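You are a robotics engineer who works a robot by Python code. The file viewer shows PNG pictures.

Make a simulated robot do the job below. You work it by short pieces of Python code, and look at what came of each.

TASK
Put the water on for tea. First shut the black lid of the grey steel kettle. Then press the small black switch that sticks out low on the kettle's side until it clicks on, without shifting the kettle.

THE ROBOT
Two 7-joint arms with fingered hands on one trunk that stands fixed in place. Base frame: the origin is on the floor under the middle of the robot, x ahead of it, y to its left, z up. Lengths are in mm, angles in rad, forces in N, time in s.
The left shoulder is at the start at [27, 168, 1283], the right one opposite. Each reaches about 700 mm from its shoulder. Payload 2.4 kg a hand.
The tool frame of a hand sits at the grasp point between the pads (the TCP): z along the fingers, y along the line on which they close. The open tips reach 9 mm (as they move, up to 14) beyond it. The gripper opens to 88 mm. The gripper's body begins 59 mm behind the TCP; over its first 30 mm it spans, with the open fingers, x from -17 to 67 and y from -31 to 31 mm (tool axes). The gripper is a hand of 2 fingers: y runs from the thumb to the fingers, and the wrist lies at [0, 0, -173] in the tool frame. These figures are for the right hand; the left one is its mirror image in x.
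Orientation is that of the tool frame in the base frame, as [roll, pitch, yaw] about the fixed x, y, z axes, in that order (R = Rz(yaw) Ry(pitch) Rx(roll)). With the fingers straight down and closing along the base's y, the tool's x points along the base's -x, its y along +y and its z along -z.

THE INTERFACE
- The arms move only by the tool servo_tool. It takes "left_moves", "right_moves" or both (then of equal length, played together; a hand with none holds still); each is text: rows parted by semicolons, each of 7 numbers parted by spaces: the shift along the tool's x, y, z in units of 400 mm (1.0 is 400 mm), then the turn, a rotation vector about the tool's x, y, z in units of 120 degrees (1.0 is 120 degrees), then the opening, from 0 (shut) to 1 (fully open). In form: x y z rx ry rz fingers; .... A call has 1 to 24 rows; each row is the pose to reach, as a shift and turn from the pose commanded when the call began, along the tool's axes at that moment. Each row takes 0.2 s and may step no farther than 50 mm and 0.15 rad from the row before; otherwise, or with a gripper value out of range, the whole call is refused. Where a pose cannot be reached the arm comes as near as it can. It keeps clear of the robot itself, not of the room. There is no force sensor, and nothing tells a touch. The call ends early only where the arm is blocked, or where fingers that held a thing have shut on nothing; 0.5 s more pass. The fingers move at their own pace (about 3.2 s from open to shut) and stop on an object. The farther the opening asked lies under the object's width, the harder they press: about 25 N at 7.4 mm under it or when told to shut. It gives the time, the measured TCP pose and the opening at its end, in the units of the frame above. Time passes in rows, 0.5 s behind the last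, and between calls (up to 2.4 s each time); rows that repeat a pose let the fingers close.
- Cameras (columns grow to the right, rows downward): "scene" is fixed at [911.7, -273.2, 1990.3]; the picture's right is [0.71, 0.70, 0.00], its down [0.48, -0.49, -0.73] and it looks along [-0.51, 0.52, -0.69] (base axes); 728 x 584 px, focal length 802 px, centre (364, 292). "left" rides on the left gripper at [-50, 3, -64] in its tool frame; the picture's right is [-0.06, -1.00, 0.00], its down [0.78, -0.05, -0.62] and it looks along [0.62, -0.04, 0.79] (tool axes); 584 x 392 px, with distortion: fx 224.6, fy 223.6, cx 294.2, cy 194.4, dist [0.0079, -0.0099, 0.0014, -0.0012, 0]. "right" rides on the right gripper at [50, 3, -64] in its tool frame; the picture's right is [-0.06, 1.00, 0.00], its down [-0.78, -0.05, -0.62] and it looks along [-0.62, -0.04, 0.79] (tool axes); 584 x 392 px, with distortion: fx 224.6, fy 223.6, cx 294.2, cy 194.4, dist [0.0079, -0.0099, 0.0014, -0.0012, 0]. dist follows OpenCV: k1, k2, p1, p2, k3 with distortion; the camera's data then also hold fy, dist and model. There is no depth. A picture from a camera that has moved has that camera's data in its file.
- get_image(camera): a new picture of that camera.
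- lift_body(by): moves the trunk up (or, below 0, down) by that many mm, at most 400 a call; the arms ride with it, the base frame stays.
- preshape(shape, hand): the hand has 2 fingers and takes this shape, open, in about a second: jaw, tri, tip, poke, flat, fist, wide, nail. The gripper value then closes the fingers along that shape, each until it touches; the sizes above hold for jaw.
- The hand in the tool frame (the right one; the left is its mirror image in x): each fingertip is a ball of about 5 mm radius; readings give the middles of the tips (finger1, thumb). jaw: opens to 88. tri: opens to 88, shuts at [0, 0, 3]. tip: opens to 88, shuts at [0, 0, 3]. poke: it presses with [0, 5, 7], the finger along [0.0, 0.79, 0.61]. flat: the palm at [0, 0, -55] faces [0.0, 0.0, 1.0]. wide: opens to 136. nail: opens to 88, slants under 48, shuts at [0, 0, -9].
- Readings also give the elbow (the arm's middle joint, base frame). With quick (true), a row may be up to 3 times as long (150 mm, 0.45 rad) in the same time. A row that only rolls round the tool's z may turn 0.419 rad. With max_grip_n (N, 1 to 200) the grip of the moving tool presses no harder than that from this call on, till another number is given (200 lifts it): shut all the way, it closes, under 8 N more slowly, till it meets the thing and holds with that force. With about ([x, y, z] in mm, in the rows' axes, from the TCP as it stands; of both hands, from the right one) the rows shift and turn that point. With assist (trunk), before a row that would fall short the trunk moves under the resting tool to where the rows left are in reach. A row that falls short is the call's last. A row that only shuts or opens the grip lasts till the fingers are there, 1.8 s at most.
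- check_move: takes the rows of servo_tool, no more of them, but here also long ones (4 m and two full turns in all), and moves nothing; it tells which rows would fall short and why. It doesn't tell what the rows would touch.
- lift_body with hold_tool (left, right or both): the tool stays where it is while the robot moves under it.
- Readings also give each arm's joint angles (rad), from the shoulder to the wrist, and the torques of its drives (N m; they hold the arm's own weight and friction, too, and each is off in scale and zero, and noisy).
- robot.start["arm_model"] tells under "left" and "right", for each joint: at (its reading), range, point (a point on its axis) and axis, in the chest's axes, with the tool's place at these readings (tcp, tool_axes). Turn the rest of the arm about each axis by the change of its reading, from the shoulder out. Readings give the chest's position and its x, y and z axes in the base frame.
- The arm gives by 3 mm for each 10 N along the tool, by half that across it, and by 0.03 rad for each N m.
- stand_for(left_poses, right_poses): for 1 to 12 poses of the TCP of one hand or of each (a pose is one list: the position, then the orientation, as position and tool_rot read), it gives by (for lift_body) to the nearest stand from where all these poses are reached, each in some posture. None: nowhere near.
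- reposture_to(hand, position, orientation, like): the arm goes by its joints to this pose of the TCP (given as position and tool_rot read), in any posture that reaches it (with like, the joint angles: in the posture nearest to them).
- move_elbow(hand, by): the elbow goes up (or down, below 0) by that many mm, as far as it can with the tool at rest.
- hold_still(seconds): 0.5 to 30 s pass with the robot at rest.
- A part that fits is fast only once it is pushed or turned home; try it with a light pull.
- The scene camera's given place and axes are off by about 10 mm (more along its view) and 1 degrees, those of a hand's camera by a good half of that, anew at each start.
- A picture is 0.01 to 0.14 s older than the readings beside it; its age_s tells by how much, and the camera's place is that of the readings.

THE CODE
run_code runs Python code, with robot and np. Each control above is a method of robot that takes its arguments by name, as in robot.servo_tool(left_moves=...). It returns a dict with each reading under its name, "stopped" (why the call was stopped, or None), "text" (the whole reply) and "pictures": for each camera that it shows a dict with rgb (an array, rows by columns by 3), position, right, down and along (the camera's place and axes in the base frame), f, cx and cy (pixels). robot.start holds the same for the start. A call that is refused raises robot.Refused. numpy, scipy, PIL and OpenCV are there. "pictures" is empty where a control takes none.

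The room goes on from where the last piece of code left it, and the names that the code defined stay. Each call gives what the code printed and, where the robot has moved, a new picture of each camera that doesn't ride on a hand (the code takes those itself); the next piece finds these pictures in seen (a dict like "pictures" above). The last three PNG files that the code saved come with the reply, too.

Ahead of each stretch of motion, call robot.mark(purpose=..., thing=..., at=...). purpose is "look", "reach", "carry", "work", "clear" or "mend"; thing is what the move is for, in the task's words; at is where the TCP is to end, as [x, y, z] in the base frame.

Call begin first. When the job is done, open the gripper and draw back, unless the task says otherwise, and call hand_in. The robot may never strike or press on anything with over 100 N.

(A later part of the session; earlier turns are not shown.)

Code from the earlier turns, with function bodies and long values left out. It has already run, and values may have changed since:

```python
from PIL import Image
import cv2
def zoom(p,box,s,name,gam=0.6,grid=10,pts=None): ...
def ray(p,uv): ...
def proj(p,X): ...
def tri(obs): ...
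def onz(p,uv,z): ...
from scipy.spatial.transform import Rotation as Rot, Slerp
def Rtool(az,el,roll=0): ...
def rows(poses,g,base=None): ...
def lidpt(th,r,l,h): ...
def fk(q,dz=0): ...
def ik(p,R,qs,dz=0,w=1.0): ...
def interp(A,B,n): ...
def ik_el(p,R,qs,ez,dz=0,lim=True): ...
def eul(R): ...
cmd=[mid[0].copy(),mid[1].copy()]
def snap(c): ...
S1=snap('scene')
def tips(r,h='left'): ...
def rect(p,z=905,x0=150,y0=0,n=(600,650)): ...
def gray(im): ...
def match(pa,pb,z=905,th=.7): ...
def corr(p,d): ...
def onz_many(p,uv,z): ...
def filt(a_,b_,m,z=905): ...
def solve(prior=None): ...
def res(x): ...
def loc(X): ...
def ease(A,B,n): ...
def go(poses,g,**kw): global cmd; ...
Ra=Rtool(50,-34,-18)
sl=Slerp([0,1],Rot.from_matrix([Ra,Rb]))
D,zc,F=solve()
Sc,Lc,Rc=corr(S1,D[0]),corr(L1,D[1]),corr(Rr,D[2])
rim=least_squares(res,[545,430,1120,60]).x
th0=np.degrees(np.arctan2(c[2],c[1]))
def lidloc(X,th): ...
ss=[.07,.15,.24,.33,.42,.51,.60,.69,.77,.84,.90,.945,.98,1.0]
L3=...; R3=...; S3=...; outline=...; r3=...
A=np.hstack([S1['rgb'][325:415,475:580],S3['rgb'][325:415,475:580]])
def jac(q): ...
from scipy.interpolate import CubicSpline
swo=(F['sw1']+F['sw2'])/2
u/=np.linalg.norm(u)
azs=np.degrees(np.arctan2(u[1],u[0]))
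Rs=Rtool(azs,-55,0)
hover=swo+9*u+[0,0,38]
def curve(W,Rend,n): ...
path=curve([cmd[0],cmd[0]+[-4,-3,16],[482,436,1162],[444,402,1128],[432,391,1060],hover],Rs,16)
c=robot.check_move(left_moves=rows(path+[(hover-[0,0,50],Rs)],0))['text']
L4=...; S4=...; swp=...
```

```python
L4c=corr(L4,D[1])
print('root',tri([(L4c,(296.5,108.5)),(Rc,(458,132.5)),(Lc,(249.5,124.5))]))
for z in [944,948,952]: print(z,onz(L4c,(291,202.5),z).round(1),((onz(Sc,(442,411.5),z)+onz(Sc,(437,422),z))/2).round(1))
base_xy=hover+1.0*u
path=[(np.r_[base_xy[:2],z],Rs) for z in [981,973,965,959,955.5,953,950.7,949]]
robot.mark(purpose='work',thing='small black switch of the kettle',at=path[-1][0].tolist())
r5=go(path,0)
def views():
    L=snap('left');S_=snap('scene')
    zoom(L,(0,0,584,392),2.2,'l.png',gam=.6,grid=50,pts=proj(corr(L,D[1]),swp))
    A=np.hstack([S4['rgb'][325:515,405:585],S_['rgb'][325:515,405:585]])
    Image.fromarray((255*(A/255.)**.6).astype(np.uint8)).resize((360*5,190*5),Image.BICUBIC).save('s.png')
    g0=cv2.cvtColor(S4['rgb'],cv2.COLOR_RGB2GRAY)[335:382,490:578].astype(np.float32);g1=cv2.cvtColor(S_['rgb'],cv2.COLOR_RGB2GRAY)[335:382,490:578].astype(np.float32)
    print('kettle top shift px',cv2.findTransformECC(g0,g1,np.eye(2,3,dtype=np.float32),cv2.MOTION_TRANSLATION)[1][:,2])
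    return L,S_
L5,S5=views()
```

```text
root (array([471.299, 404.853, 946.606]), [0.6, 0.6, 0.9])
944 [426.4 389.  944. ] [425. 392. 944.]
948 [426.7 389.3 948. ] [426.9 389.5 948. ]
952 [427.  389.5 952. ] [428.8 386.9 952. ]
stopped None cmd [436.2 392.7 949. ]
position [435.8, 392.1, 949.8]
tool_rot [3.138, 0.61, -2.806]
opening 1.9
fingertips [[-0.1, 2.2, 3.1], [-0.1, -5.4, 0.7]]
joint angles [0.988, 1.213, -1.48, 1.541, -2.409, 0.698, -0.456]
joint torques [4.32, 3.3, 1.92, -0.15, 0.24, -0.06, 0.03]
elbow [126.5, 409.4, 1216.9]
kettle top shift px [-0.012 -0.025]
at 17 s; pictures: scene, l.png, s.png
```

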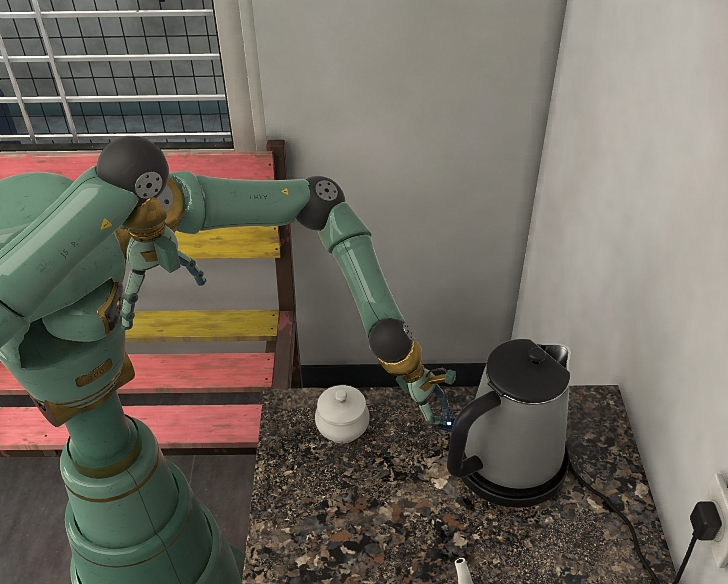

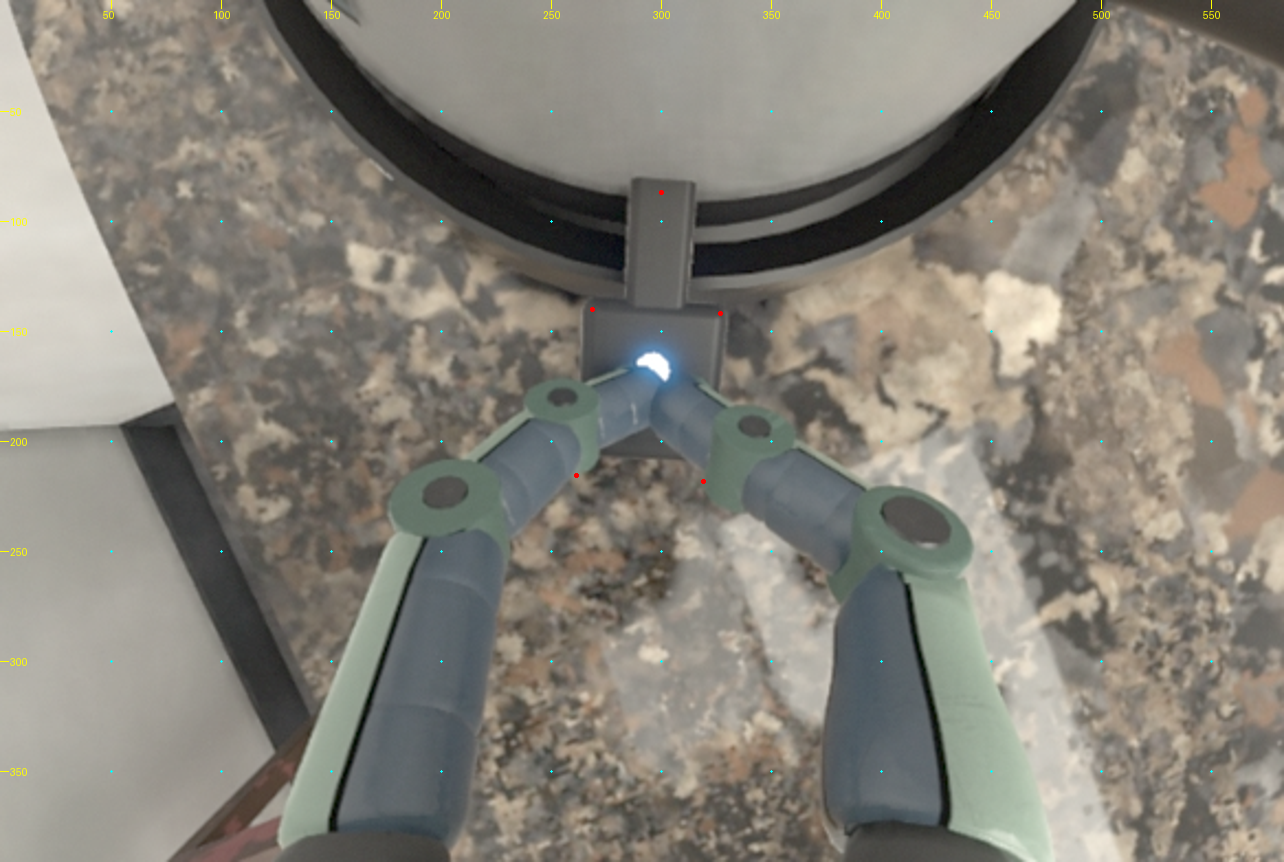

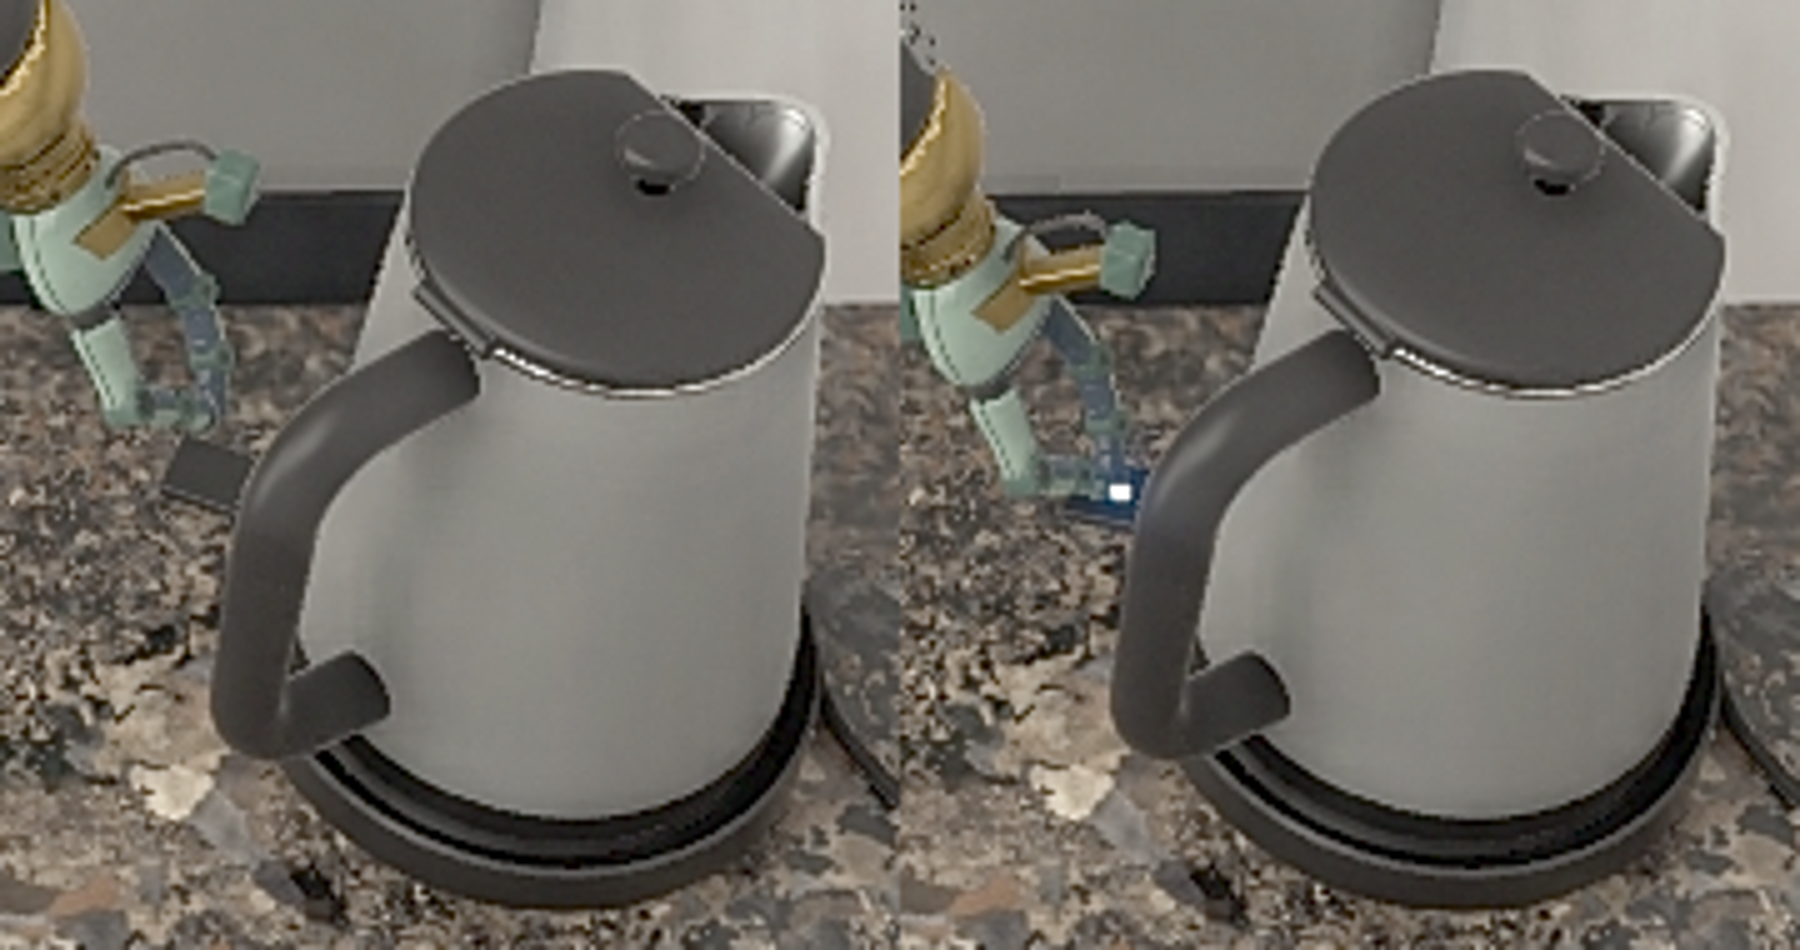

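```python
end=np.array([365,368,1110.])
path=curve([cmd[0],cmd[0]+[0,0,30]-4*u,end],Rs,13)
gr=[0,0,0]+[1]*10
c=robot.check_move(left_moves=rows(path,gr))['text'];print(c)
if 'fall short' not in c:
    robot.mark(purpose='clear',thing='small black switch of the kettle',at=end.tolist())
    r6=go(path,gr)
    L6,S6=views()
```

```text
every row is in reach
left fingertips at the last pose, as now bent (base frame): [[367.0, 371.0, 1107.0], [367.0, 363.0, 1110.0]]
stopped None cmd [ 365.  368. 1110.]
position [364.5, 366.9, 1109.3]
tool_rot [3.139, 0.606, -2.807]
opening 87.6
fingertips [[0.3, 46.2, 5.6], [-0.1, -49.9, 3.1]]
joint angles [1.183, 1.614, -1.285, 2.161, -2.154, 1.103, -0.524]
joint torques [3.38, 3.67, 3.14, 0.04, 0.02, -0.04, 0.09]
elbow [42.9, 438.1, 1282.4]
kettle top shift px [-0.001 -0.008]
at 20 s; pictures: scene, l.png, s.png
```

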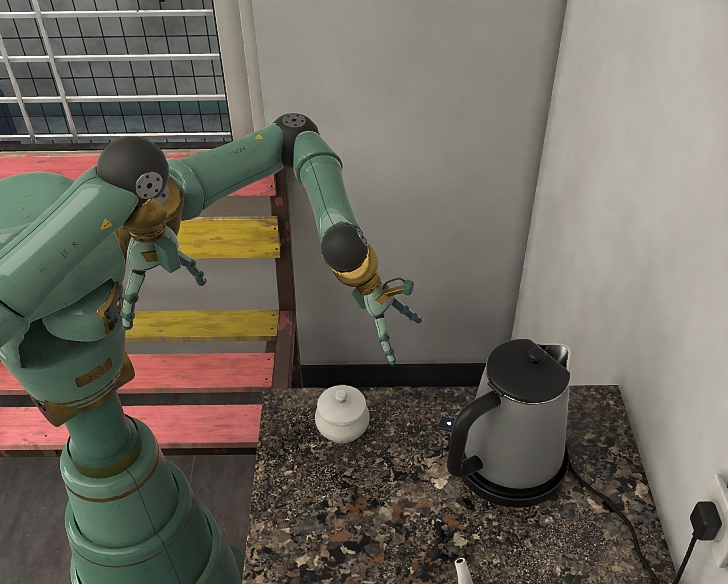

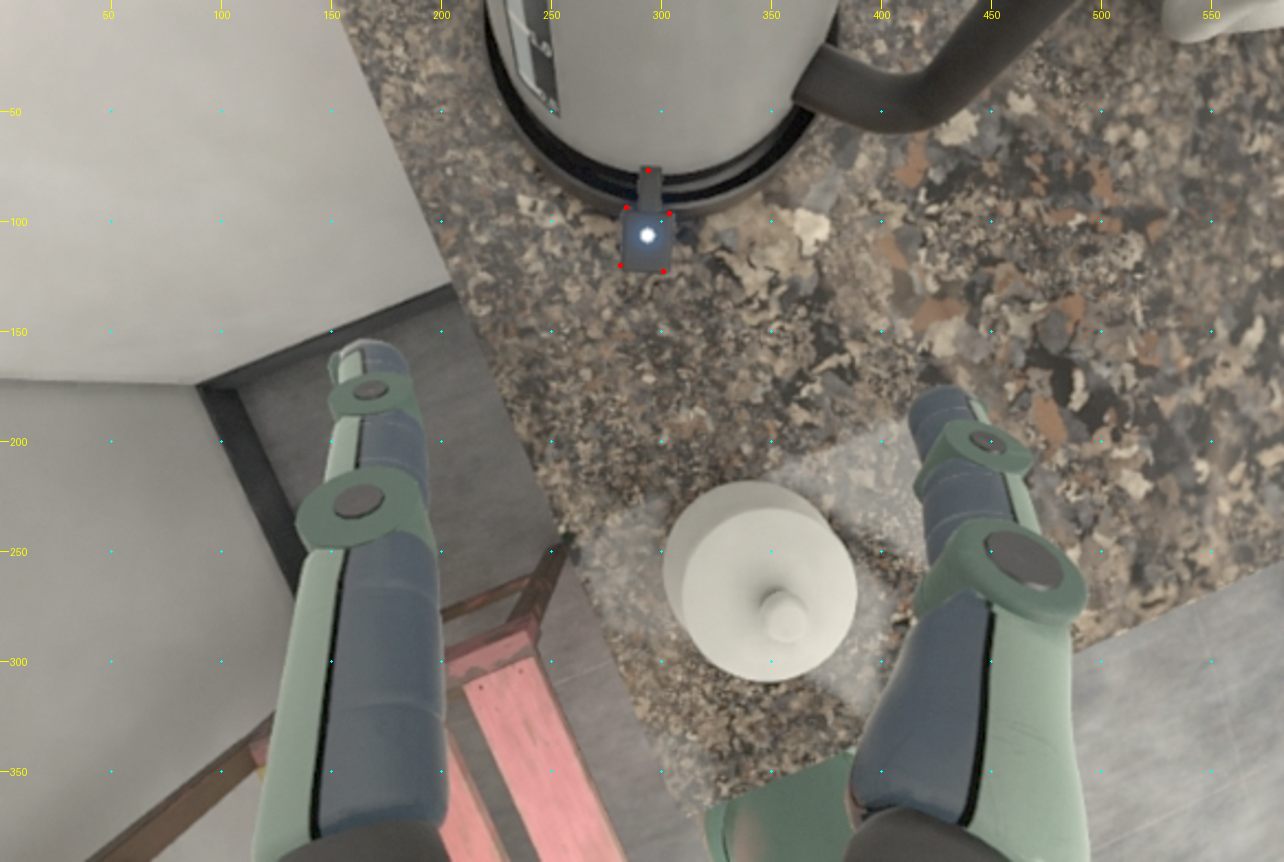

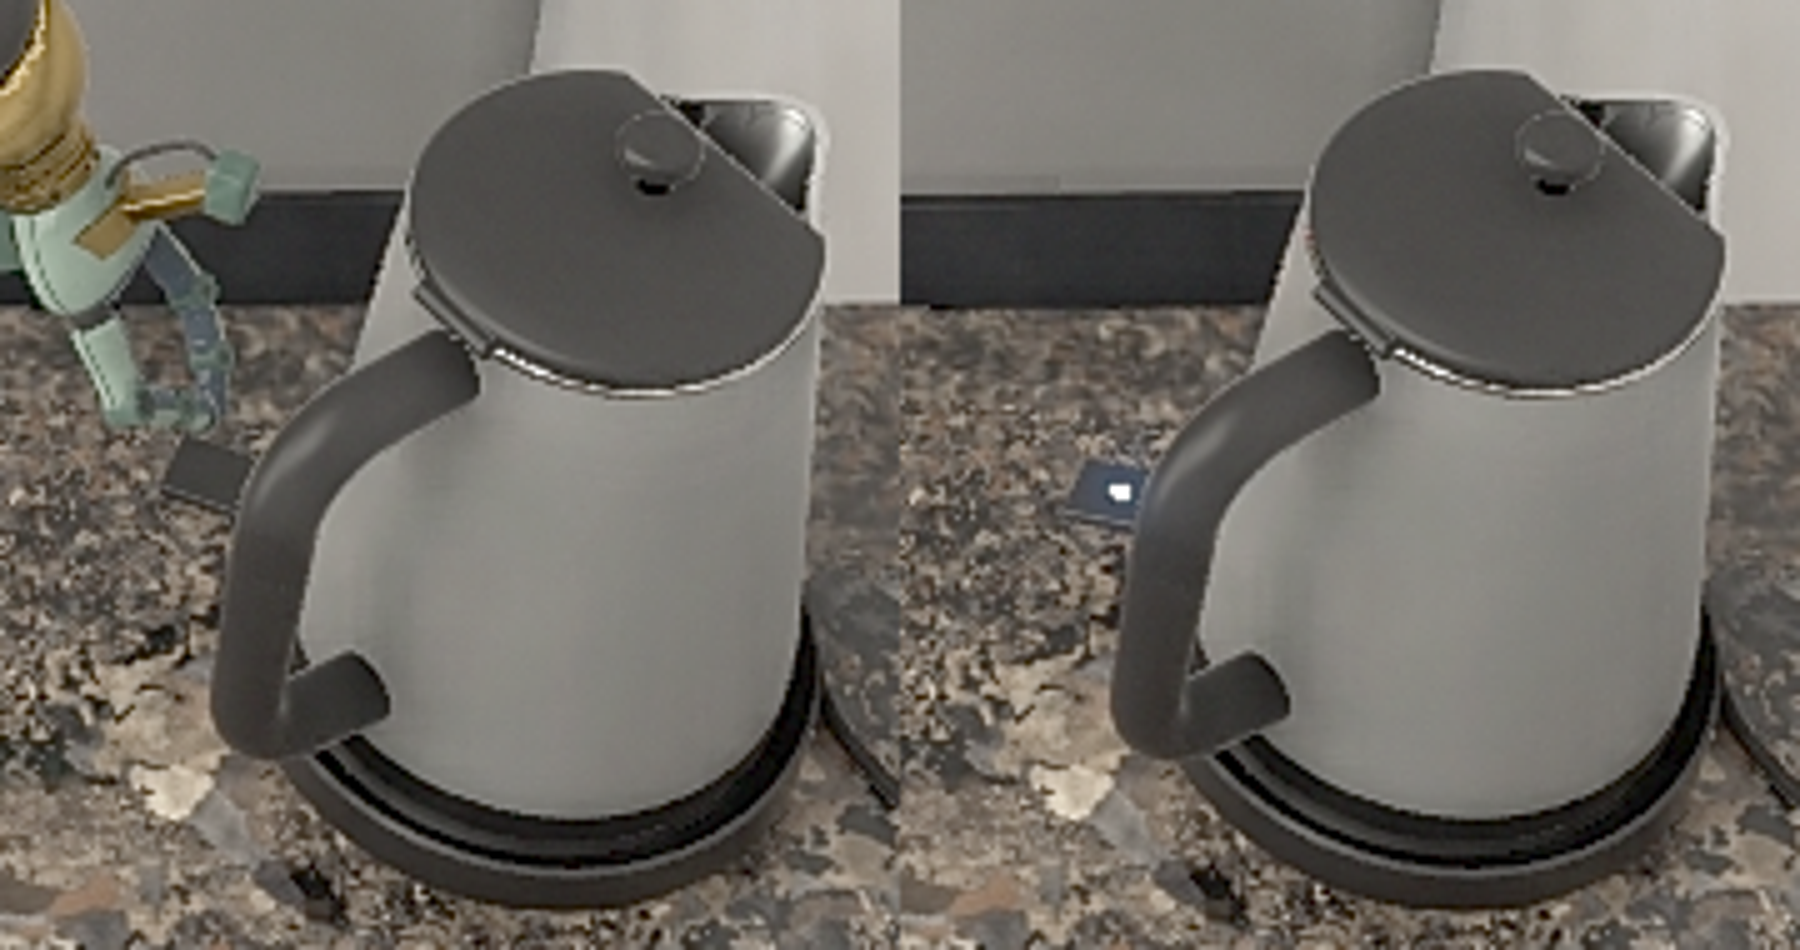

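Request:
hand_in()

```text
Handed in.
```

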